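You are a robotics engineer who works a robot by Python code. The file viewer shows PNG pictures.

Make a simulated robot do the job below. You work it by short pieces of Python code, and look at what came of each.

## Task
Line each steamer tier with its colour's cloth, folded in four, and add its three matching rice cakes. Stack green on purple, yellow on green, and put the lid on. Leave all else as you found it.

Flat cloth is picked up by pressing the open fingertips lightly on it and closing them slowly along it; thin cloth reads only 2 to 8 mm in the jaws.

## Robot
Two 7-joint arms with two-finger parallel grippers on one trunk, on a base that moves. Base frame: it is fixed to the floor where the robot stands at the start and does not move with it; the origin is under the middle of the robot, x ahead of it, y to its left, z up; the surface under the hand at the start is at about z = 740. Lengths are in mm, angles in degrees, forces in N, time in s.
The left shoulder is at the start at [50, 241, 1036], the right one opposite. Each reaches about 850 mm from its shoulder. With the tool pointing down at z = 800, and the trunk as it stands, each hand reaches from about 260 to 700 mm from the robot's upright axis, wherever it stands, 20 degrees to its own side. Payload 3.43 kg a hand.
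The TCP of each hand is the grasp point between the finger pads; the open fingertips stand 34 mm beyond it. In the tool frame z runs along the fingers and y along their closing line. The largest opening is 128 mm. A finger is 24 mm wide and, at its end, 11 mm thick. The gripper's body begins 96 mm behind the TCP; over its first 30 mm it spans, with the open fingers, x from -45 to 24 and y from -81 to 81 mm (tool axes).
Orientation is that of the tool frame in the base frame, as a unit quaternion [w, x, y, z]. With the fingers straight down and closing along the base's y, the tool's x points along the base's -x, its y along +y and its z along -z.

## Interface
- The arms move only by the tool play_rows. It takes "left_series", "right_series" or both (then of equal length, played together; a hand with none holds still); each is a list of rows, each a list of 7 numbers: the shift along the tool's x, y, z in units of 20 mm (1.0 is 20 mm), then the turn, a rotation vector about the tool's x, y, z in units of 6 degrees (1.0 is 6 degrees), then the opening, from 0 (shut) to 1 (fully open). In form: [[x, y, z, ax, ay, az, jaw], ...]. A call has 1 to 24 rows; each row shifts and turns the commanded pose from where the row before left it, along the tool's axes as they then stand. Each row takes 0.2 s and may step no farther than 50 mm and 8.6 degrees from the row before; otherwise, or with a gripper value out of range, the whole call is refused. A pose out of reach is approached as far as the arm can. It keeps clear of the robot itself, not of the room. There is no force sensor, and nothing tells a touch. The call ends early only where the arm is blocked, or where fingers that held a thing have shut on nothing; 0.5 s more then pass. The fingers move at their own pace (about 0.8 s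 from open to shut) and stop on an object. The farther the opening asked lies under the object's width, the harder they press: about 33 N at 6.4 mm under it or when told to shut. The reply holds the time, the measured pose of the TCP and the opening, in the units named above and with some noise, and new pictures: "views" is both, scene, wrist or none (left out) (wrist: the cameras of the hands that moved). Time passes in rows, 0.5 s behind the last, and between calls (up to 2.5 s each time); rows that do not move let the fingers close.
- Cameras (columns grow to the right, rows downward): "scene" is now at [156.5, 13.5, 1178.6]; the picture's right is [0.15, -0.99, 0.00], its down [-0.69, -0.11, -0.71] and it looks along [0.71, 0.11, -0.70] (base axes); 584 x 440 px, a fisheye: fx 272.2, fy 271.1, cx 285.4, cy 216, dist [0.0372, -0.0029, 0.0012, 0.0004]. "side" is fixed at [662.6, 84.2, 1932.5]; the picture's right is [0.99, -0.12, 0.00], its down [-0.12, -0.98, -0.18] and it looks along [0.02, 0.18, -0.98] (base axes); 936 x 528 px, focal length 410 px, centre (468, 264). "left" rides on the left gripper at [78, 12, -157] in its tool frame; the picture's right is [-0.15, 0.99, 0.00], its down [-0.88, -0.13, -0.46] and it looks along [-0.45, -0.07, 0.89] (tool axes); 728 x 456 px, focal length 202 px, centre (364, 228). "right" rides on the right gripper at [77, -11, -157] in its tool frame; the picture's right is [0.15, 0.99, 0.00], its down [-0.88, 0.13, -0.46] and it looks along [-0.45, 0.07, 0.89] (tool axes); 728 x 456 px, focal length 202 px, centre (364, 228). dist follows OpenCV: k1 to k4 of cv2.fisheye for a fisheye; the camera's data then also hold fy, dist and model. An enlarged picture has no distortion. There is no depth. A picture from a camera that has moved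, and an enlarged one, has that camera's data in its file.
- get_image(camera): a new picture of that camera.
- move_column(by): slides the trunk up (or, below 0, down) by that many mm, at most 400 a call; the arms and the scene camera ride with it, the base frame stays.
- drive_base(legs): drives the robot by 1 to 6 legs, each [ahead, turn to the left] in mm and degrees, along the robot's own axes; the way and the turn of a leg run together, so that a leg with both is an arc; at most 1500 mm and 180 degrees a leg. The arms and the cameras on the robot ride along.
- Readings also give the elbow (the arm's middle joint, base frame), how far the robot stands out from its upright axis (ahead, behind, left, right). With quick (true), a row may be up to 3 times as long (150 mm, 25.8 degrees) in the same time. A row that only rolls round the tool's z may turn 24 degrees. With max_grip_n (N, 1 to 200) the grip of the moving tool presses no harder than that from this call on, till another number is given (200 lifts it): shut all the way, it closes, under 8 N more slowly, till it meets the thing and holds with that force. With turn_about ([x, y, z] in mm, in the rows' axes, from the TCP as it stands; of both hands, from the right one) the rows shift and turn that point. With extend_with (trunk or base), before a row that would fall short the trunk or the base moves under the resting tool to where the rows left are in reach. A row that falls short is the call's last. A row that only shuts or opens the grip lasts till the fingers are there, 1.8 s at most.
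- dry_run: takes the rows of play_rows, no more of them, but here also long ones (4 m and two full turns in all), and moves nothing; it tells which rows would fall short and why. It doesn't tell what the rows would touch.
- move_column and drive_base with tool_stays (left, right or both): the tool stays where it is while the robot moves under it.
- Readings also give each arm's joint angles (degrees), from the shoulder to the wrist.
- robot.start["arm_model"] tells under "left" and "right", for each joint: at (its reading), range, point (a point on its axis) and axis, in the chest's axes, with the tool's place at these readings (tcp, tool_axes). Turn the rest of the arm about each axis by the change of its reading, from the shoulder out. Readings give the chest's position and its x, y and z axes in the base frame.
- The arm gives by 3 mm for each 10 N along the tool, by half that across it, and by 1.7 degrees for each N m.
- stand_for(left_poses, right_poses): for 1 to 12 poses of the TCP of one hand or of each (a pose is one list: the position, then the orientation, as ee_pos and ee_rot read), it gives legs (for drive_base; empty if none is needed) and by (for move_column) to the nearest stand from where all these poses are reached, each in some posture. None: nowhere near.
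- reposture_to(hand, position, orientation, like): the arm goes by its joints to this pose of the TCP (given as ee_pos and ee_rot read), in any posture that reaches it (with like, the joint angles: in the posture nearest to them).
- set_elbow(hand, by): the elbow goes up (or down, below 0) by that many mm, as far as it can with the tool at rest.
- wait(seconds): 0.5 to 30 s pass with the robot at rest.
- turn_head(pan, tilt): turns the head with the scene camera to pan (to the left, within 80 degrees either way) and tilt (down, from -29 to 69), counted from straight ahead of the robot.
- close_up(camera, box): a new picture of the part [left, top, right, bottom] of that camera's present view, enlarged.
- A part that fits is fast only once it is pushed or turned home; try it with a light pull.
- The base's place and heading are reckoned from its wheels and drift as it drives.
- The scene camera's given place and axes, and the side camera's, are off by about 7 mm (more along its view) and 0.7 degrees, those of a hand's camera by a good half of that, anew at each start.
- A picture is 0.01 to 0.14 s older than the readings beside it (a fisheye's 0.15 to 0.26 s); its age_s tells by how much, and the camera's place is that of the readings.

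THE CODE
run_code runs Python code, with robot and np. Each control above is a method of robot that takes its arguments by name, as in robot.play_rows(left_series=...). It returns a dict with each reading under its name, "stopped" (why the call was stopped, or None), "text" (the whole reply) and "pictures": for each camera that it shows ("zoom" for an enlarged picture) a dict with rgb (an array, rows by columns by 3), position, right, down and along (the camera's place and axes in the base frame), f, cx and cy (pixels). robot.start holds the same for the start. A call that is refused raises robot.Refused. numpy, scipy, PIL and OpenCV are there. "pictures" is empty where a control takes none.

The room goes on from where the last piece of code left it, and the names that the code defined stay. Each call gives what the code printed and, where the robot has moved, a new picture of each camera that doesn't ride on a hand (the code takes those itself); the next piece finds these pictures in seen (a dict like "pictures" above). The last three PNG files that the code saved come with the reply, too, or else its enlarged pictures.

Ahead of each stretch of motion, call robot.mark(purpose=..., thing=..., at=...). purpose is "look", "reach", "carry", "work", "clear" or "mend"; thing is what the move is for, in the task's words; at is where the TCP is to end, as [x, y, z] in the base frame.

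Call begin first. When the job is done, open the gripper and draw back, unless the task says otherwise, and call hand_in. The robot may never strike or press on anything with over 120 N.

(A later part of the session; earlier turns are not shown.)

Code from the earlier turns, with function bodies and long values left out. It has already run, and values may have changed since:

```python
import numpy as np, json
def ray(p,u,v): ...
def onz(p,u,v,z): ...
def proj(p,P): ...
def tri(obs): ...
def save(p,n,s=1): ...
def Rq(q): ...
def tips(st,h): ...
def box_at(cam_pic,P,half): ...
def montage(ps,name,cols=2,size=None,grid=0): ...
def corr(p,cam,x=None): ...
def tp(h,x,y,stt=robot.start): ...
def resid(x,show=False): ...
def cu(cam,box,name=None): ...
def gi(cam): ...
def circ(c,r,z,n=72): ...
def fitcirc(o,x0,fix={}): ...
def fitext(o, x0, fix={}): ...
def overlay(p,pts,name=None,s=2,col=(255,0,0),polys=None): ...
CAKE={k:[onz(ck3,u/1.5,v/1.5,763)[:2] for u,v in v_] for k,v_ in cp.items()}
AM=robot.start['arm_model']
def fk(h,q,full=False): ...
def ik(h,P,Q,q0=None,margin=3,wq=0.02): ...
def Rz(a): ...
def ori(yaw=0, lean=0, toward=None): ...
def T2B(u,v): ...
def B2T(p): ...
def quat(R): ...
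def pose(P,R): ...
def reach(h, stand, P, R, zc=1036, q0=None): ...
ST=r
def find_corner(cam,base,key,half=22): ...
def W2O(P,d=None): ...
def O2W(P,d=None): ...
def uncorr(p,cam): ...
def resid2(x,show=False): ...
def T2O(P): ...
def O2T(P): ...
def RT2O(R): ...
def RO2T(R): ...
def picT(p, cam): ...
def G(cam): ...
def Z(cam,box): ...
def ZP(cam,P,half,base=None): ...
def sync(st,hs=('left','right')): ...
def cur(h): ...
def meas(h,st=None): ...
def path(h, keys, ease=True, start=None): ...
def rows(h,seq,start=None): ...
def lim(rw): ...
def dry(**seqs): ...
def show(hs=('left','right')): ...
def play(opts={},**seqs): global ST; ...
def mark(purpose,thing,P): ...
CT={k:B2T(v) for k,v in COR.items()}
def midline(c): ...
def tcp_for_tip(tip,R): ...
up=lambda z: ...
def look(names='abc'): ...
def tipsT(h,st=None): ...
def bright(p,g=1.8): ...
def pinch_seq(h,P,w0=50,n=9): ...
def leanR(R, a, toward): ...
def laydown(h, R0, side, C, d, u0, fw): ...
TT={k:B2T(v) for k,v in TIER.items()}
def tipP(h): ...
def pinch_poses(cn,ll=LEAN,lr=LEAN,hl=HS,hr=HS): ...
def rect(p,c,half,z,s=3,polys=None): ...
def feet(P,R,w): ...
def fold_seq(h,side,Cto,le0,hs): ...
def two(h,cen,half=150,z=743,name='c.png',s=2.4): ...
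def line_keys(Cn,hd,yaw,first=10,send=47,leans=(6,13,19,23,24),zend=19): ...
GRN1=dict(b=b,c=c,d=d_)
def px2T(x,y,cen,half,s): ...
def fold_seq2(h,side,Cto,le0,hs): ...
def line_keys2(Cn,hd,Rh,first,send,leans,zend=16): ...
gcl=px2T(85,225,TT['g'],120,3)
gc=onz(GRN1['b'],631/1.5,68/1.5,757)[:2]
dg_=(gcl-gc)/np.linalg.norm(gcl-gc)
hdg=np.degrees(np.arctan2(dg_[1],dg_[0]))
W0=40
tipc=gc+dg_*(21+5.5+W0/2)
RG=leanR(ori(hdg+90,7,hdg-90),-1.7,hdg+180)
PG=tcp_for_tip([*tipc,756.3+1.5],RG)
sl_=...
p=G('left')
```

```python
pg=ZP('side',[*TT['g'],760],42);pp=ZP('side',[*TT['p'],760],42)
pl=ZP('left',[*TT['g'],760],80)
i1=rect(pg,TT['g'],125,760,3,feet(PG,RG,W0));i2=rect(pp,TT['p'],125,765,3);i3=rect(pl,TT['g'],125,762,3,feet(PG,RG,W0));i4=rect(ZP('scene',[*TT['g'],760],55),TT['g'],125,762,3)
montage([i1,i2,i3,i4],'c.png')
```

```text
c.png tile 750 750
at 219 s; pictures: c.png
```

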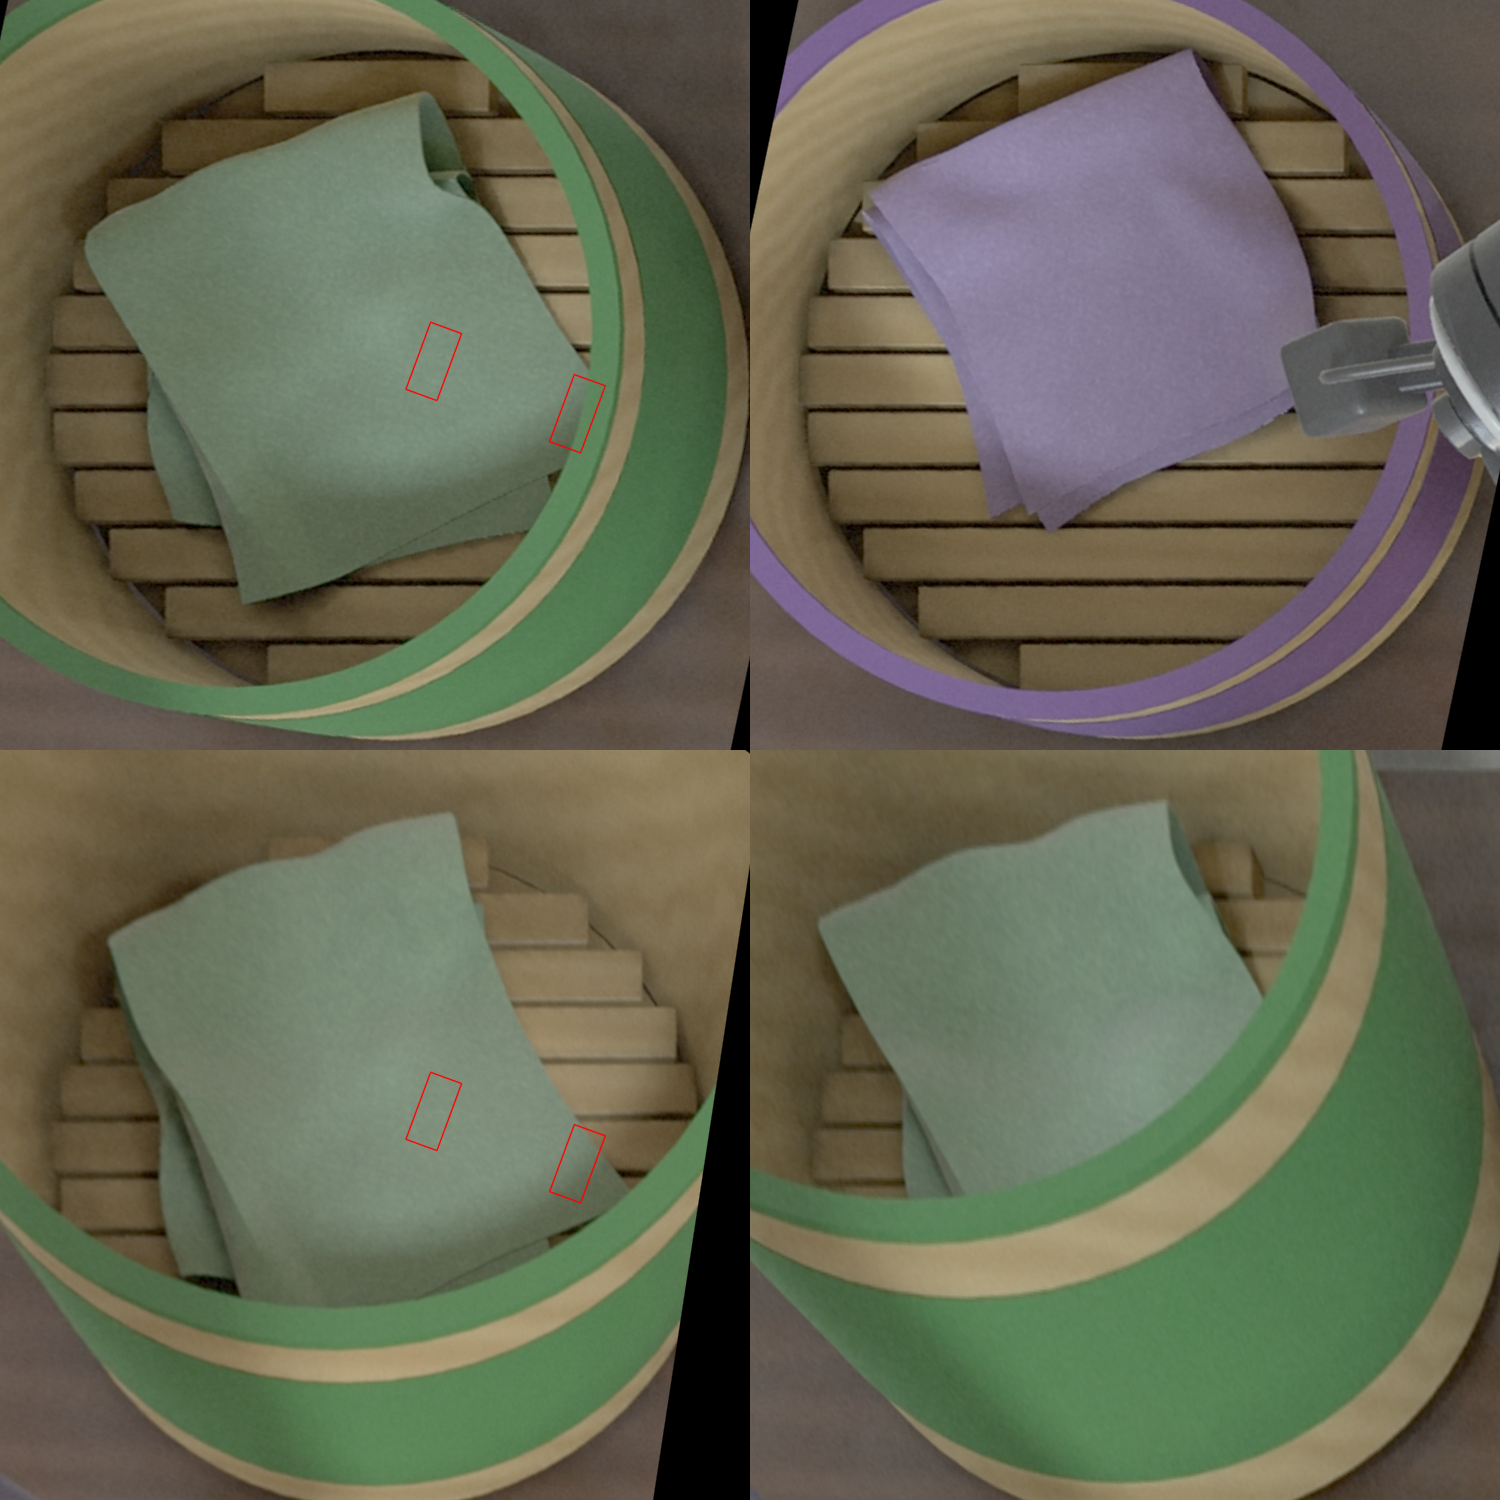

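```python
mark('mend','green cloth',PG)
print(lim(rows('left',sl_)[0]),len(sl_))
ok=play(left=sl_)
print(tipP('left'),cur('left')[0],meas('left')[0])
P,R,w=meas('left')
pl=G('left');save(pl,'left.png',1.6)
i1=rect(ZP('left',tipP('left'),90),tipP('left')[:2],90,757,4,feet(P,R,w))
save(i1,'c.png')
```

```text
(np.float64(23.0), np.float64(6.8)) 21
NOTE ["left joints allow a turn about the tool's z of: [170.0, -160.0]"]
left T [893.5 659.5 795.1] err [1.11, 0.09, 5.87] rot err [ 0.1 -0.1  0. ] w 39.8 q [90.4, 33.6, -92.5, 55.4, -90.8, 81.5, 4.2] elbow [ 582.  766. 1037.]
t 223.2 base [224.3, 394.2, 2.9] chest z 1035.5
[897.8 659.1 761.4] [892.4 659.4 789.2] [893.5 659.5 795.1]
at 223 s; pictures: scene, side, left.png, c.png
```

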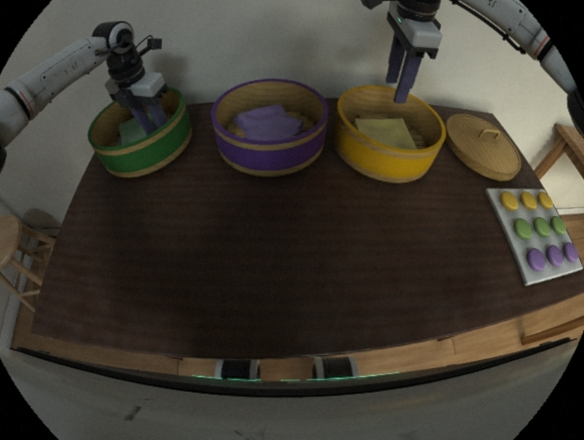

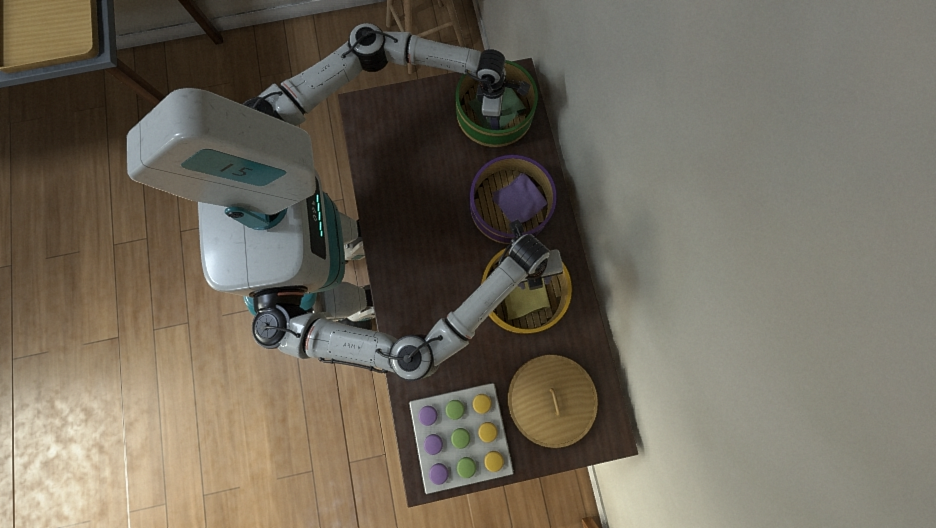

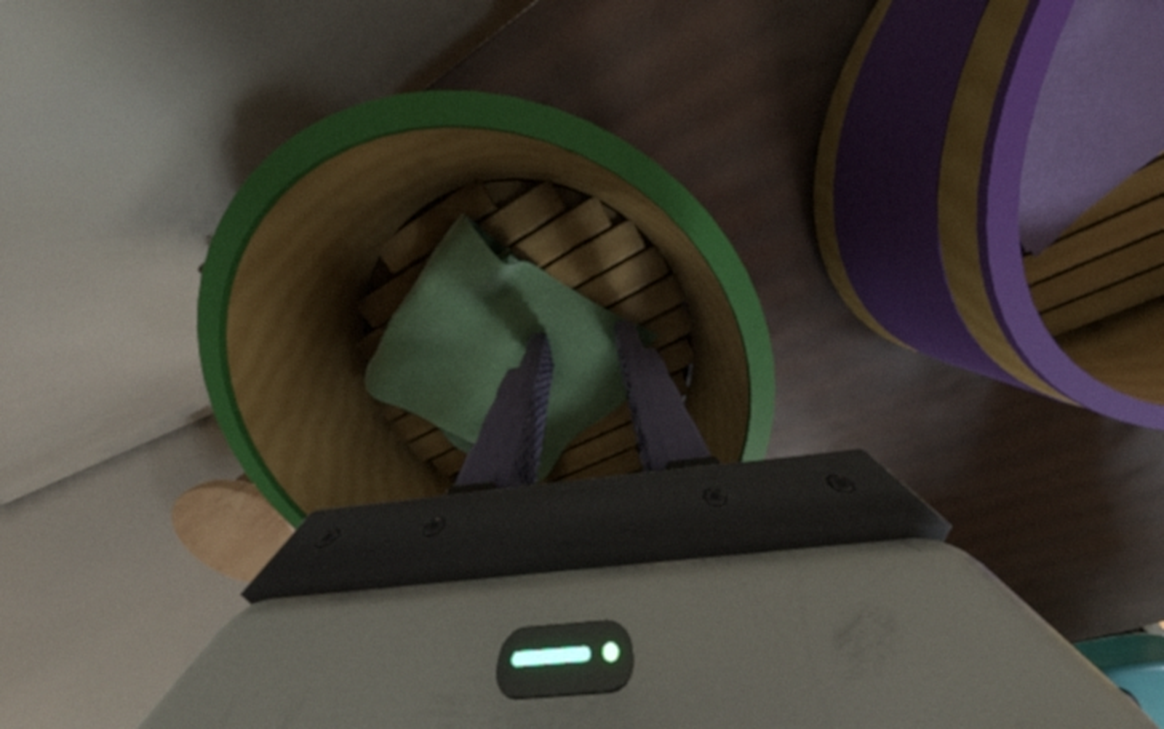

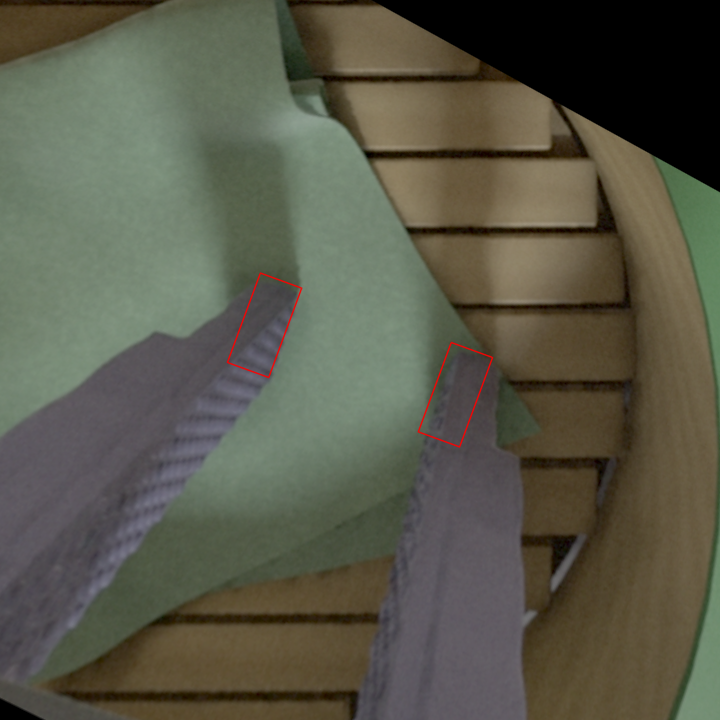

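```python
P0,R0,_=cur('left');d3=np.array([*dg_,0.])
def close_seq(ws,dz): return [(P0+up(dz)+d3*(W0-w)/2,R0,w) for w in ws]
ok=play(left=close_seq([40,36,32,28,24,20,16],3.0))
print(tipP('left'))
P,R,w=meas('left')
z=ZP('left',tipP('left'),70)
i1=rect(z,tipP('left')[:2],80,759,4.5,feet(P,R,w))
montage([i1,bright(z)],'c.png')
```

```text
NOTE ["left joints allow a turn about the tool's z of: [170.0, -170.0]"]
left T [898.  670.2 795.3] err [1.51, -0.45, 3.07] rot err [-0.3 -0.5 -0.1] w 14.2 q [90.3, 34.0, -92.1, 53.6, -90.5, 81.2, 1.8] elbow [ 581.  768. 1036.]
t 225.1 base [224.3, 394.2, 2.9] chest z 1035.3
[902.5 669.5 761.6]
c.png tile 728 720
at 225 s; pictures: scene, side, c.png
```

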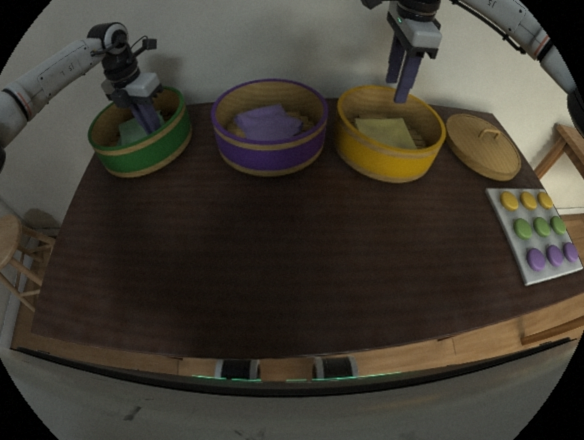

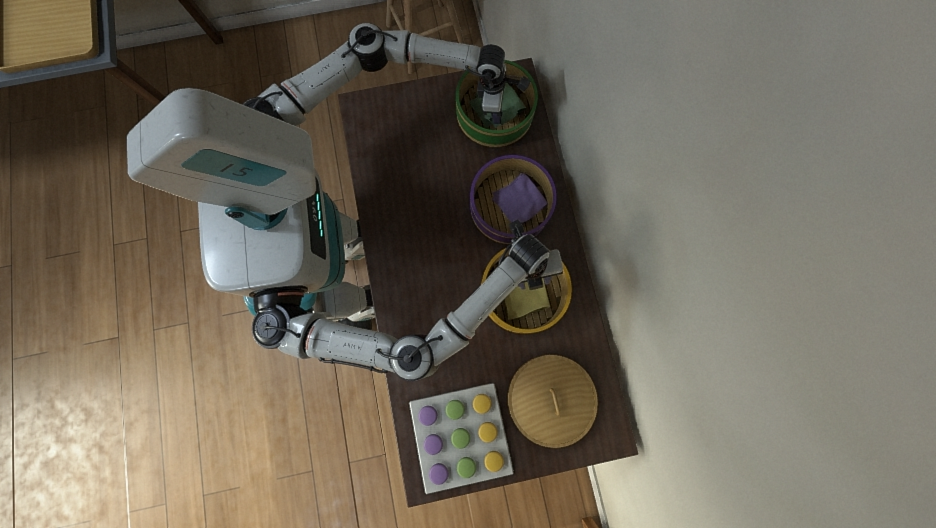

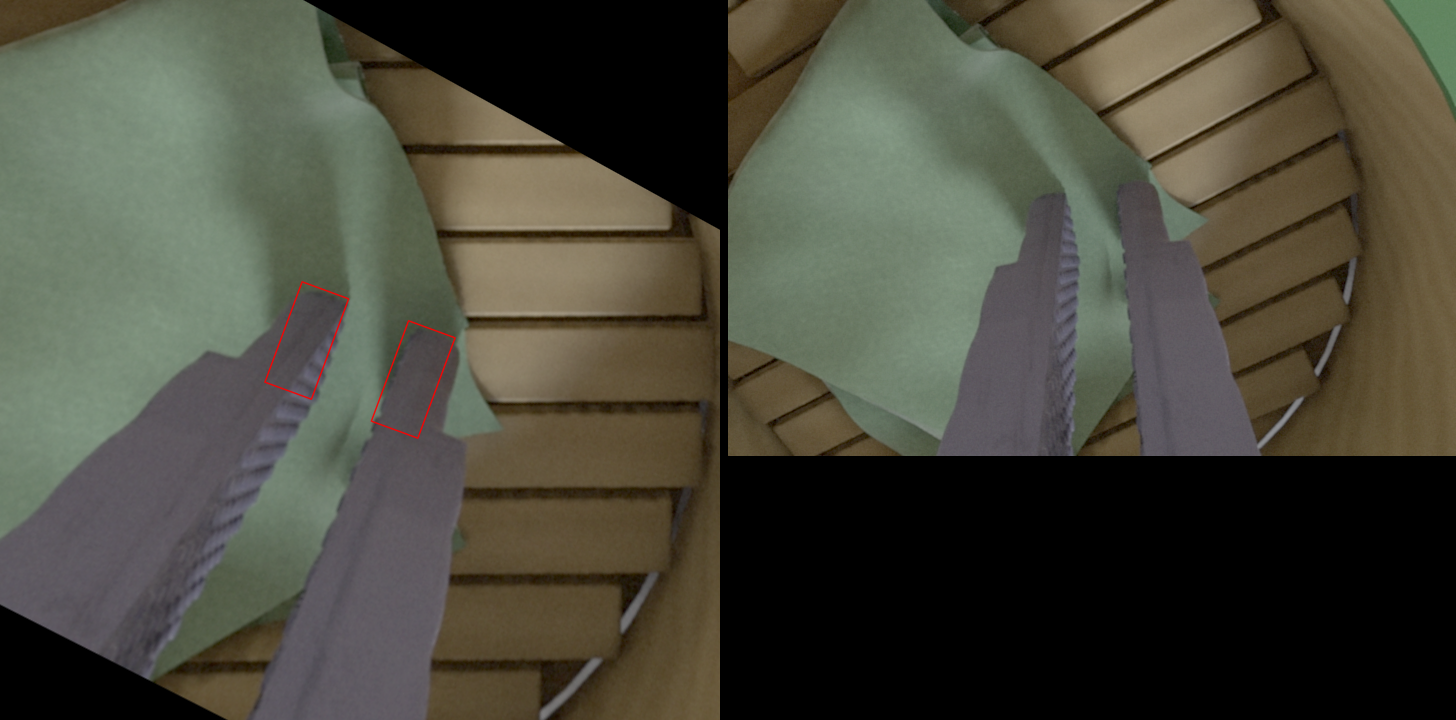

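```python
ok=play(left=close_seq([11,6,0,0],3.3))
print(tipP('left'))
P,R,w=meas('left')
z=ZP('left',tipP('left'),70)
i1=rect(z,tipP('left')[:2],80,759,4.5,feet(P,R,w))
montage([i1,bright(z)],'c.png')
```

```text
NOTE ["left joints allow a turn about the tool's z of: [170.0, -170.0]"]
left T [900.5 676.7 795.4] err [1.27, -1.47, 2.87] rot err [-0.1 -0.3  0.1] w 1.4 q [90.3, 33.8, -92.1, 51.9, -90.5, 81.3, 0.8] elbow [ 582.  767. 1036.]
t 226.2 base [224.3, 394.2, 2.9] chest z 1035.3
[904.9 676.2 761.7]
c.png tile 728 720
at 226 s; pictures: scene, side, c.png
```

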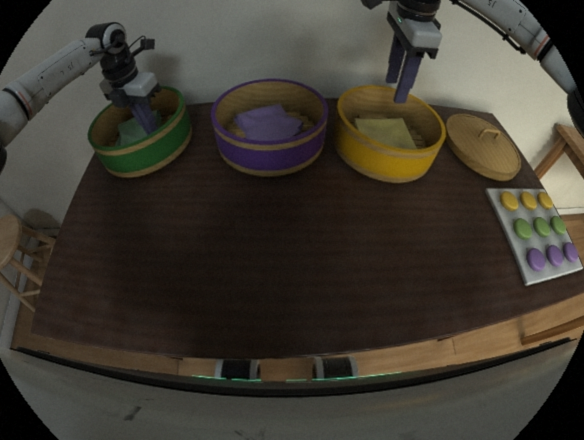

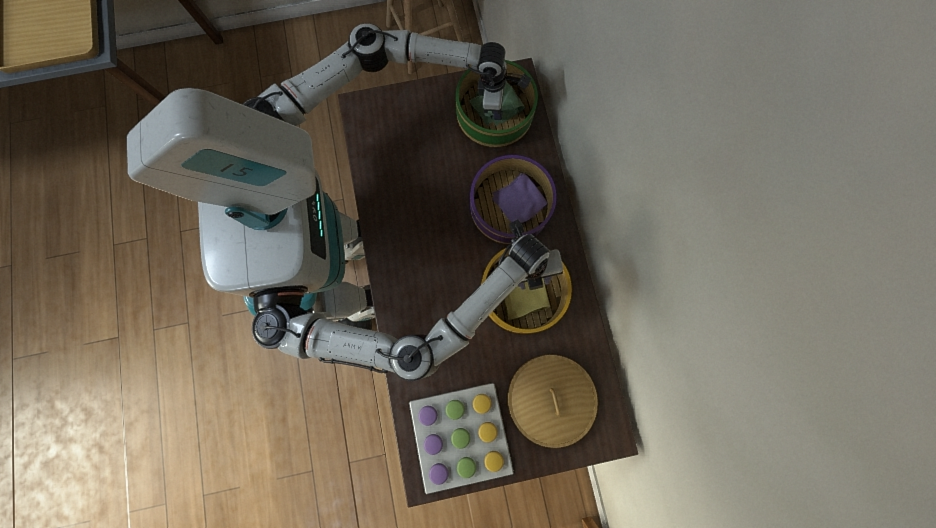

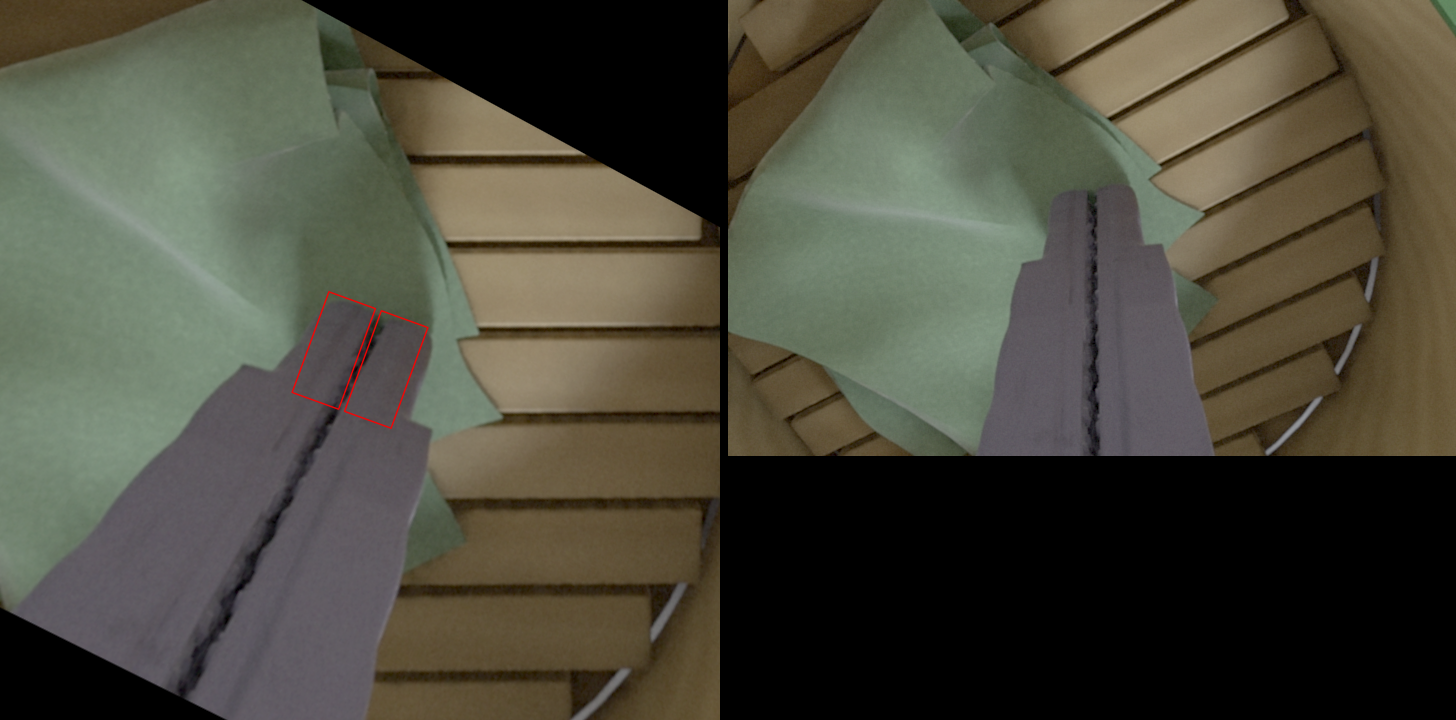

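```python
STAND=(248.2,383.5,-2.3)
def tk(n,tip,R,w=None): return (n,tcp_for_tip(tip,R),R,w)
Ra=ori(160,12,-15);Rb_=ori(135,25,-10);Rc=ori(100,35,-15)
for tip,R in (([893,668,900],Ra),([800,635,1035],Rb_),([635,520,1085],Rc)):
    print(reach('left',STAND,tcp_for_tip(tip,R),R,q0=ST['left_joints'] if 'left_joints' in ST else None))
print([k for k in ST.keys()])
print(AM['left']['range'])
sl_=path('left',[tk(7,[893,668,900],Ra),tk(7,[800,635,1035],Rb_),tk(9,[635,520,1085],Rc)])
r=dry(left=sl_)
```

```text
(array([100.,  38., -83.,  59., -91.,  93.,   4.]), np.float64(0.0), 549)
(array([111.,  50., -74.,  92., -89., 102.,  -0.]), np.float64(0.0), 452)
(array([128.,  48., -69., 122., -73., 102.,   3.]), np.float64(0.0), 329)
['stopped', 'text', 'time_s', 'left_ee_pos', 'left_ee_rot', 'left_grip_width', 'left_joint angles', 'left_elbow', 'right_ee_pos', 'right_ee_rot', 'right_grip_width', 'right_joint angles', 'right_elbow', "left joints allow a turn about the tool's z of", 'trunk travel left (down, up)', 'robot x, y, heading', 'stands out', 'chest position', 'chest axes', 'head pan, tilt', 'pictures']
[[-66.0, 170.0], [-23.0, 147.0], [-147.0, 147.0], [2.0, 144.0], [-164.0, 164.0], [-115.0, 115.0], [-172.0, 172.0]]
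left 23 rows, max step (np.float64(28.1), np.float64(5.0))
every row is in reach
at 226 s; pictures: scene, side
```

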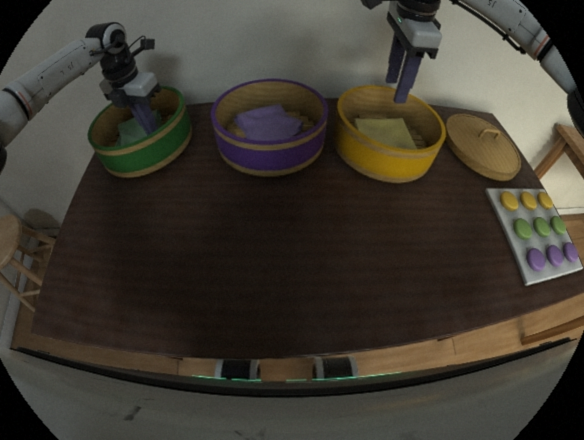

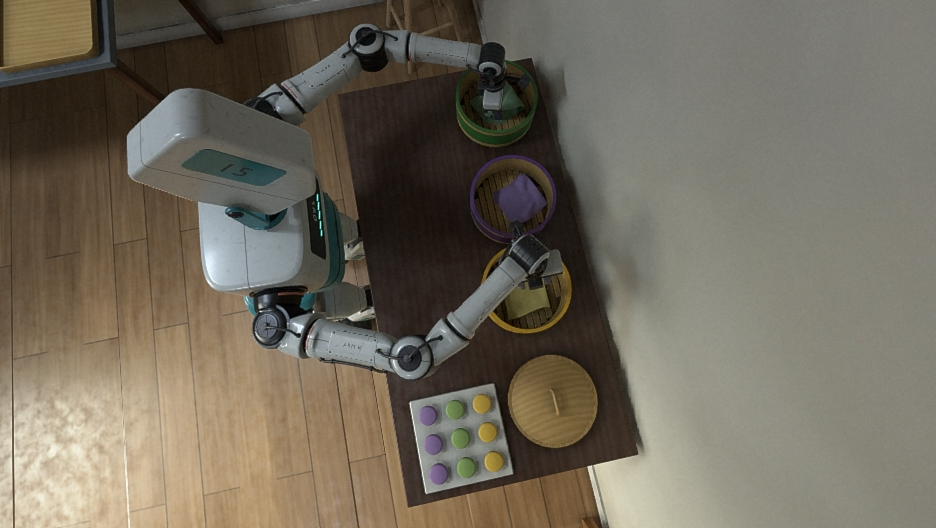

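```python
mark('mend','green cloth',sl_[-1][0])
ok=play(left=sl_)
print(tipP('left'))
a=G('scene');b=ZP('side',[635,520,950],90);c=G('right');d=G('left')
save(bright(a),'scene2.png',2)
montage([bright(b),bright(c),bright(d)],'c.png')
```

```text
NOTE ["left joints allow a turn about the tool's z of: [170.0, -170.0]"]
left T [ 616.4  525.2 1113. ] err [0.22, 0.13, 0.15] rot err [ 0.2 -0.1 -0.2] w 1.0 q [129.2, 48.0, -70.5, 122.3, -72.8, 100.6, 1.9] elbow [ 483.  834. 1181.]
t 231.3 base [224.3, 394.2, 2.9] chest z 1036.3
[ 635.2  520.2 1085.2]
c.png tile 936 528
at 231 s; pictures: scene, side, scene2.png, c.png
```

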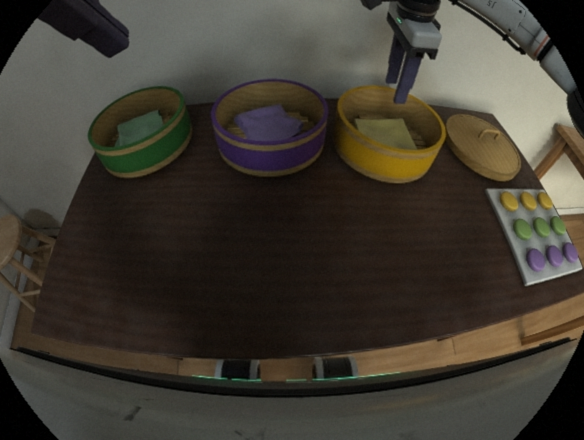

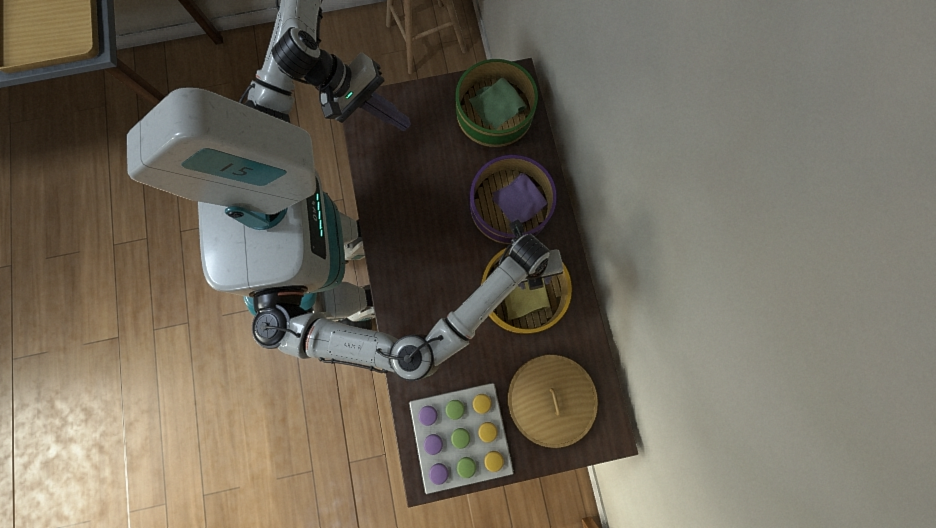

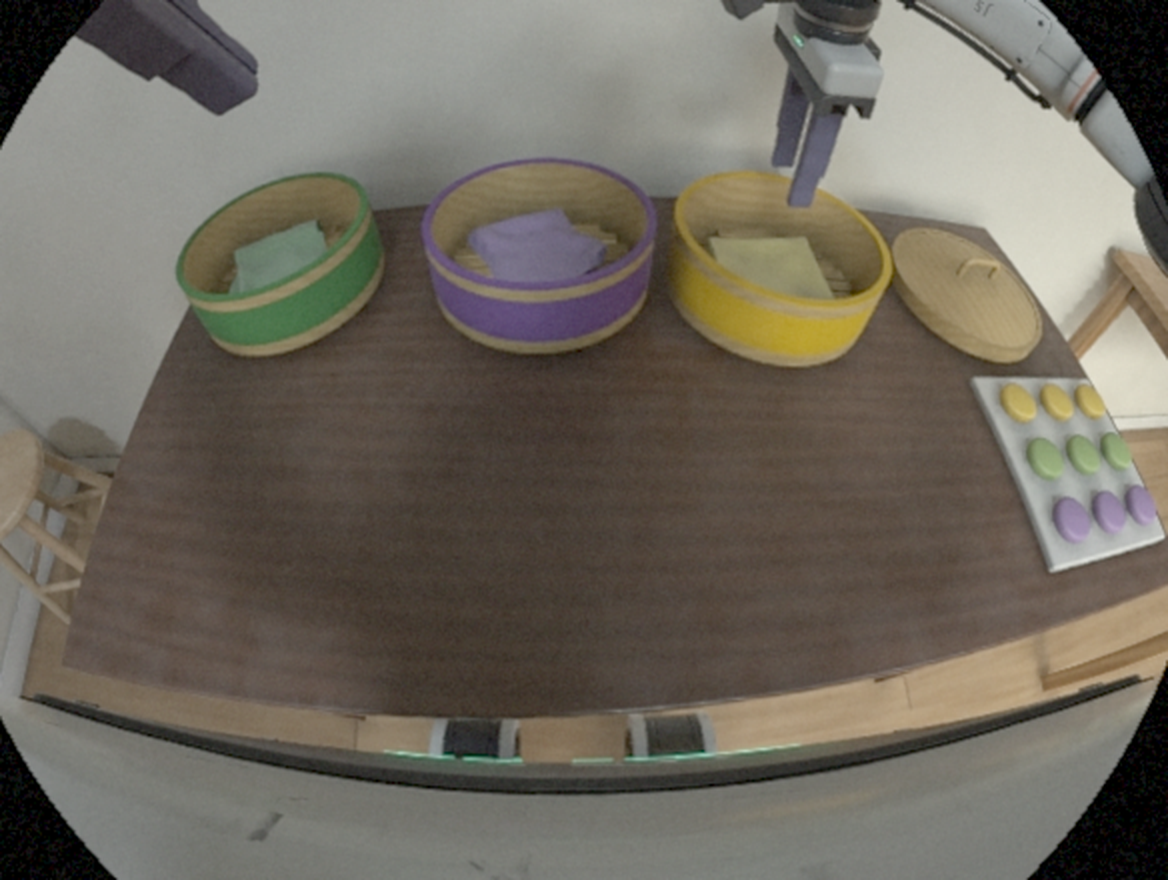

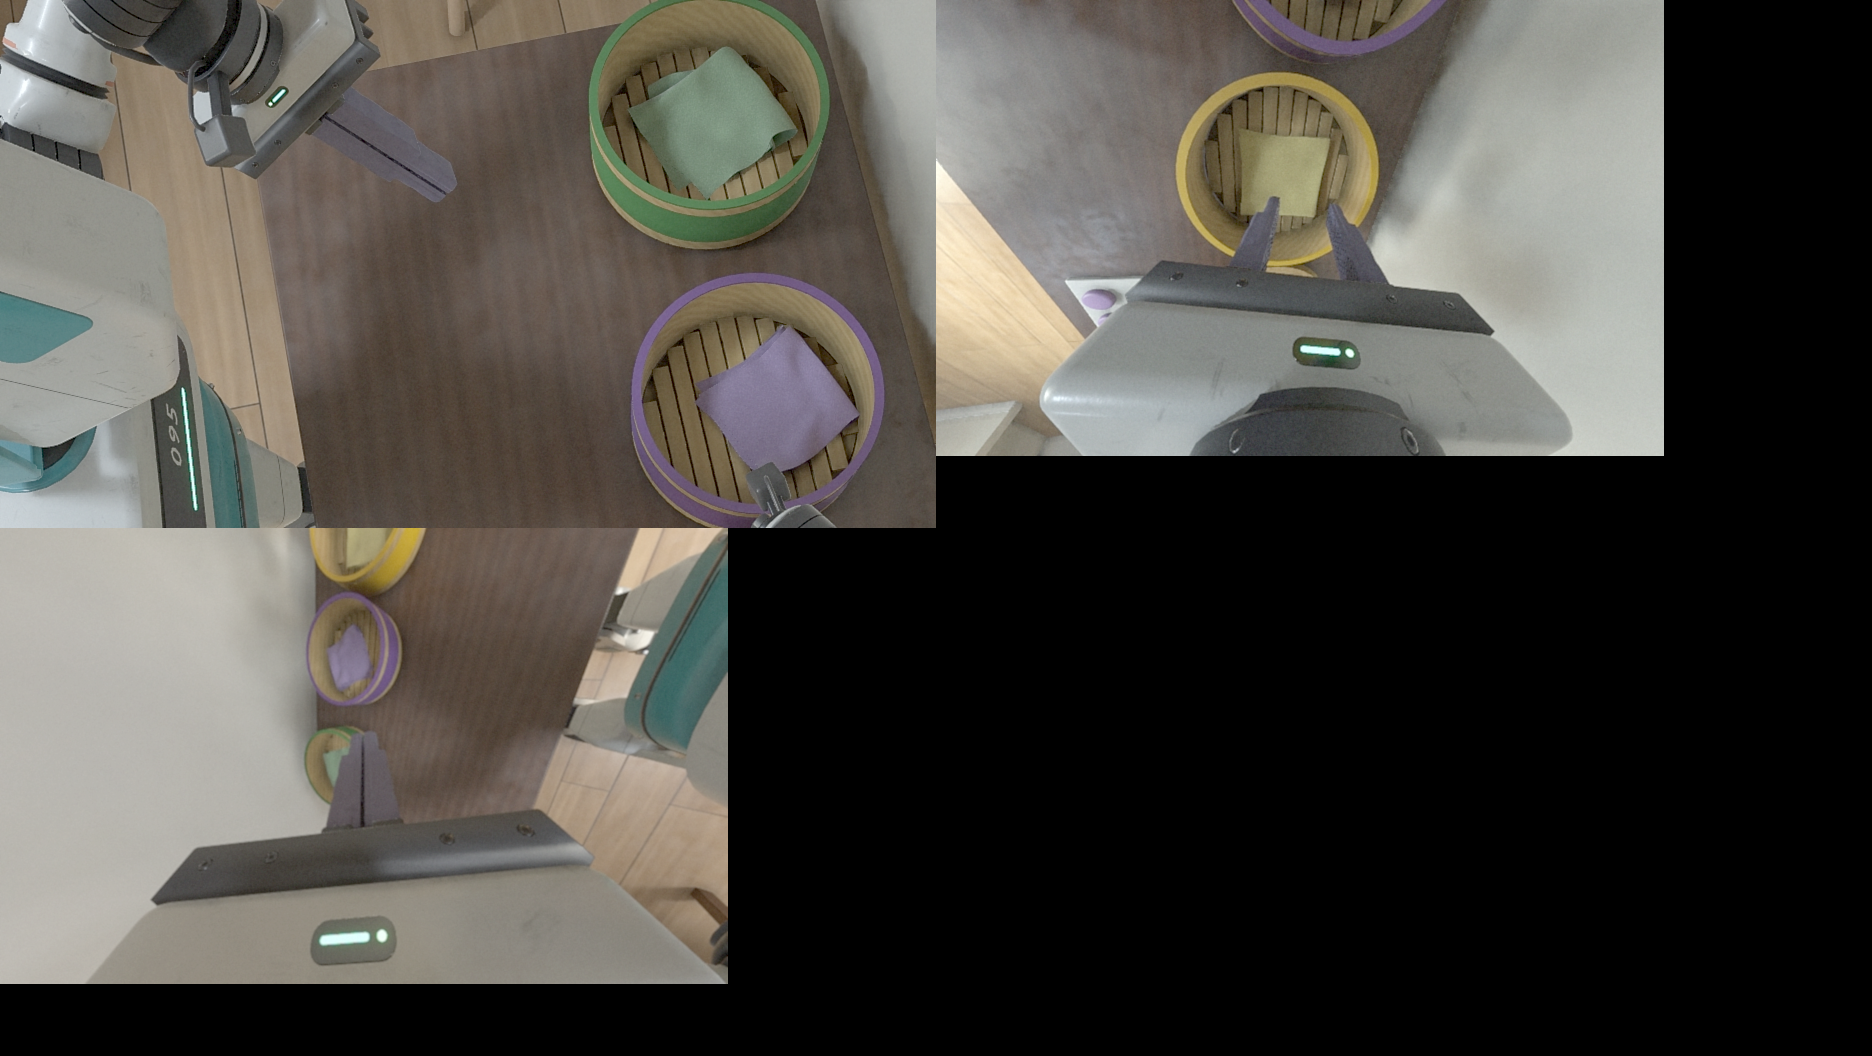

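```python
pg=ZP('side',[*TT['g'],760],42);ps=ZP('scene',[*TT['g'],760],50)
i1=rect(pg,TT['g'],115,760,4);i4=rect(ps,TT['g'],115,762,4)
montage([i1,i4],'c.png')
save(bright(pg),'d.png',1.5)
```

```text
c.png tile 920 920
at 231 s; pictures: c.png, d.png
```

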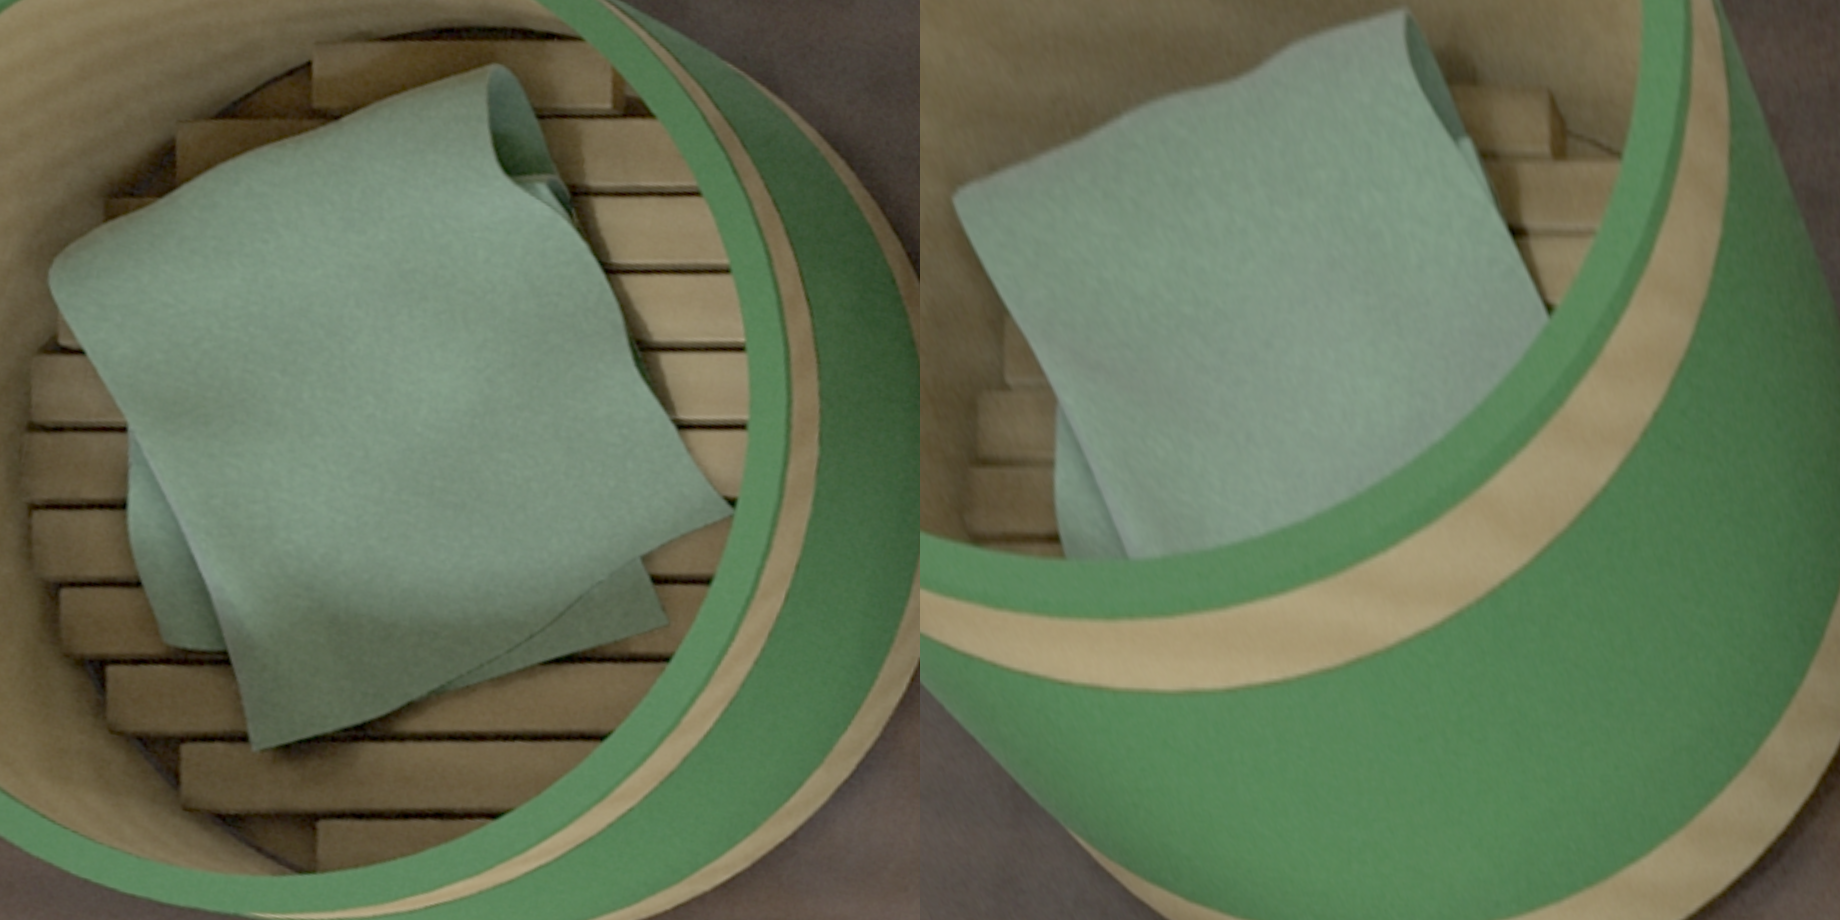

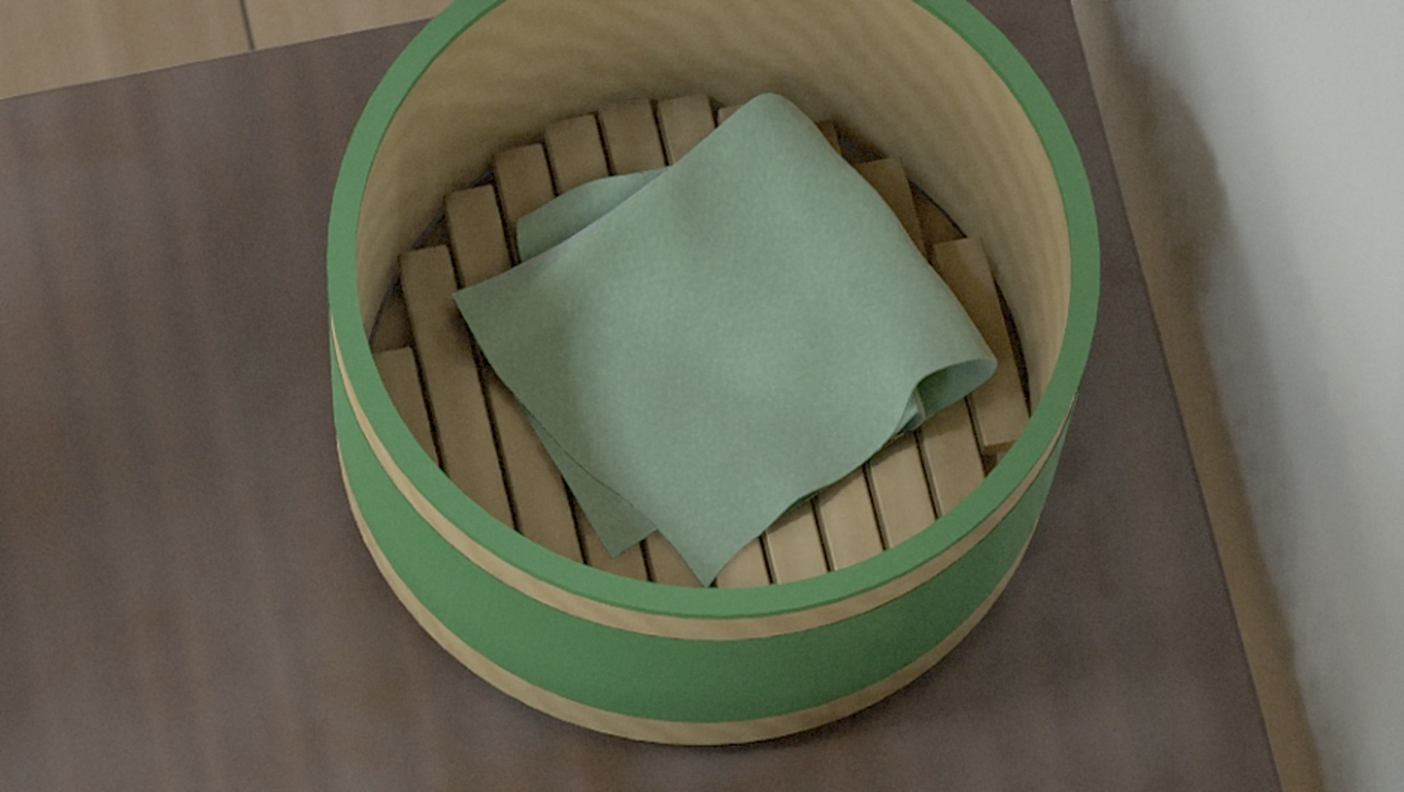

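```python
cR=np.array([864.,664]);cL=np.array([844.,736]);e=cL-cR;WN=np.linalg.norm(e)-11;hdN=np.degrees(np.arctan2(e[1],e[0]))-90
LN=15;RN=ori(180+hdN,LN,hdN);fN=np.array([np.cos(np.radians(hdN)),np.sin(np.radians(hdN)),0])
def PN(c,z): return tcp_for_tip(np.array([*c,z])+fN*12*np.cos(np.radians(LN))+up(12*np.sin(np.radians(LN))),RN)
cN=(cL+cR)/2
print(WN,hdN,reach('left',STAND,PN(cN,758),RN,q0=ST['left_joint angles']))
Rm=ori(165,20,5)
sl_=path('left',[(10,tcp_for_tip([790,660,945],Rm),Rm,50),(5,PN(cN-fN[:2]*8,850),RN,WN),(5,PN(cN,785),RN,WN)])
r=dry(left=sl_)
mark('mend','green cloth',PN(cN,758))
if 'every row is in reach' in r['text']:
    ok=play(left=sl_)
    P,R,w=meas('left')
    z=ZP('left',[*cN,760],90)
    i1=rect(z,cN,90,759,5,feet(PN(cN,758),RN,WN))
    save(i1,'c.png');save(bright(z),'d.png',1.5)
```

```text
63.72616676907762 15.52411099675426 (array([  91.,   49.,  -94.,   80., -100.,   77.,   51.]), np.float64(0.0), 494)
left 20 rows, max step (np.float64(30.1), np.float64(8.1))
every row is in reach
NOTE ["left joints allow a turn about the tool's z of: [220.0, -120.0]"]
left T [858.  700.8 820.6] err [1.27, 0.07, -0.35] rot err [ 0.1 -0.1 -0.1] w 63.8 q [95.0, 48.3, -95.4, 79.2, -98.0, 79.1, 49.8] elbow [ 537.  832. 1053.]
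t 235.6 base [224.3, 394.2, 2.9] chest z 1035.4
at 236 s; pictures: scene, side, c.png, d.png
```

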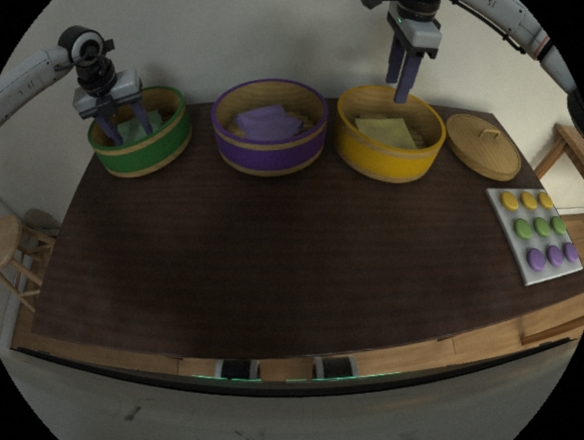

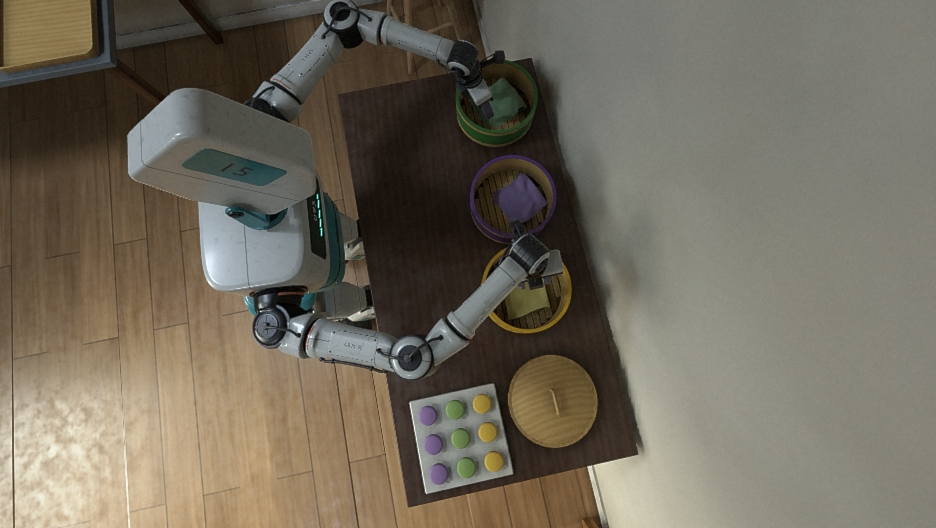

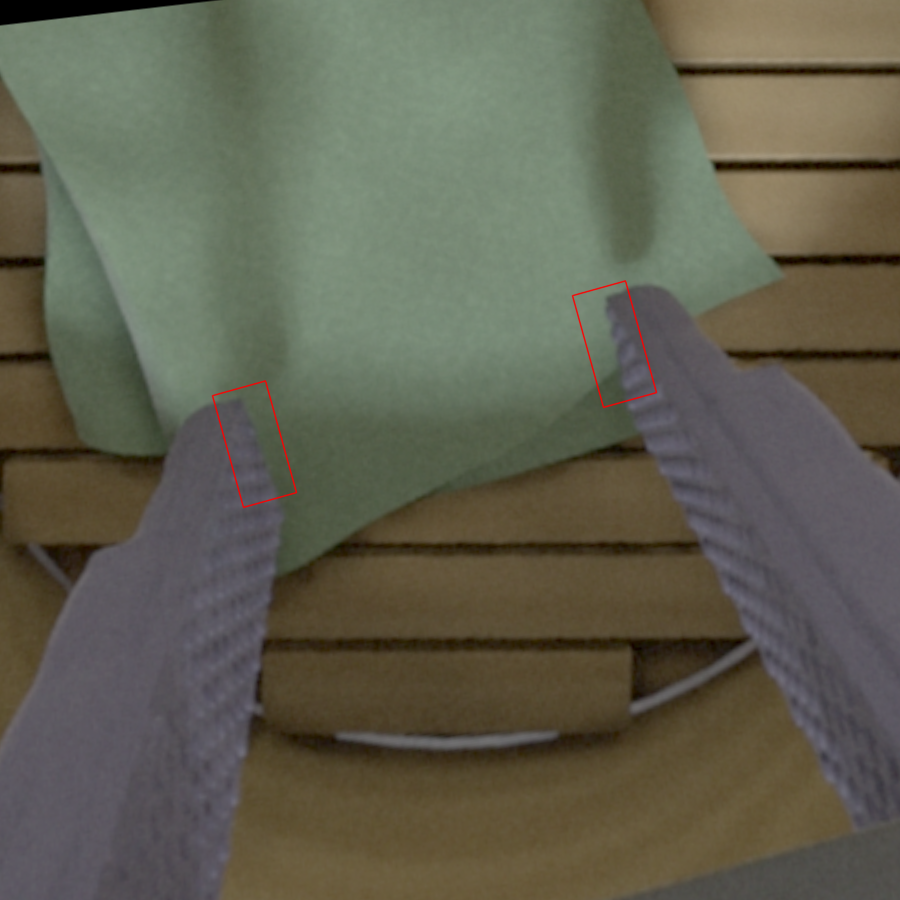

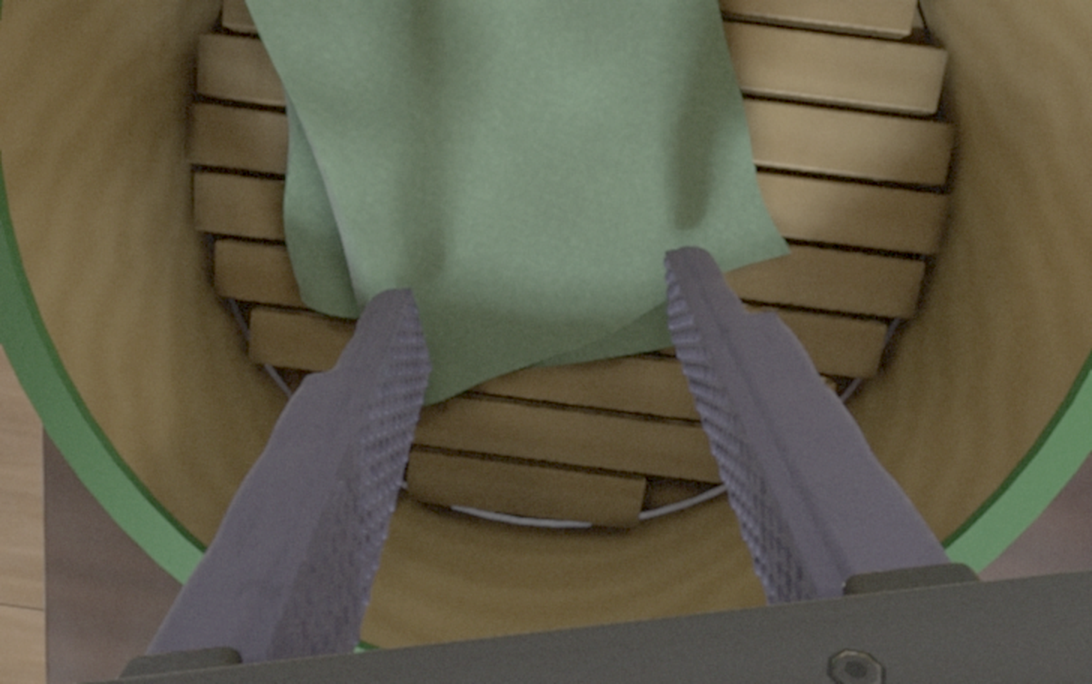

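```python
cN2=cN-fN[:2]*1.5
ok=play(left=path('left',[(3,PN(cN2,762),RN,WN),(2,PN(cN2,756.5),RN,WN)]))
P,R,w=meas('left')
z=ZP('left',[*cN,760],100)
i1=rect(z,cN+[25,0],100,759,4.5,feet(P,R,w))
save(i1,'c.png')
print(np.round(feet(P,R,w),1))
```

```text
NOTE ["left joints allow a turn about the tool's z of: [220.0, -120.0]"]
left T [856.4 701.2 795.4] err [1.14, 0.82, 2.95] rot err [ 0.2 -0.3  0. ] w 63.8 q [93.8, 48.4, -98.3, 79.7, -98.4, 75.4, 50.9] elbow [ 536.  832. 1047.]
t 236.8 base [224.3, 394.2, 2.9] chest z 1034.9
[[[884.7 676.  765.7]
  [862.4 669.8 759.4]
  [865.4 659.2 759.4]
  [887.7 665.4 765.7]]

 [[867.6 737.5 765.8]
  [845.3 731.3 759.5]
  [842.4 741.9 759.5]
  [864.7 748.1 765.9]]]
at 237 s; pictures: scene, side, c.png
```

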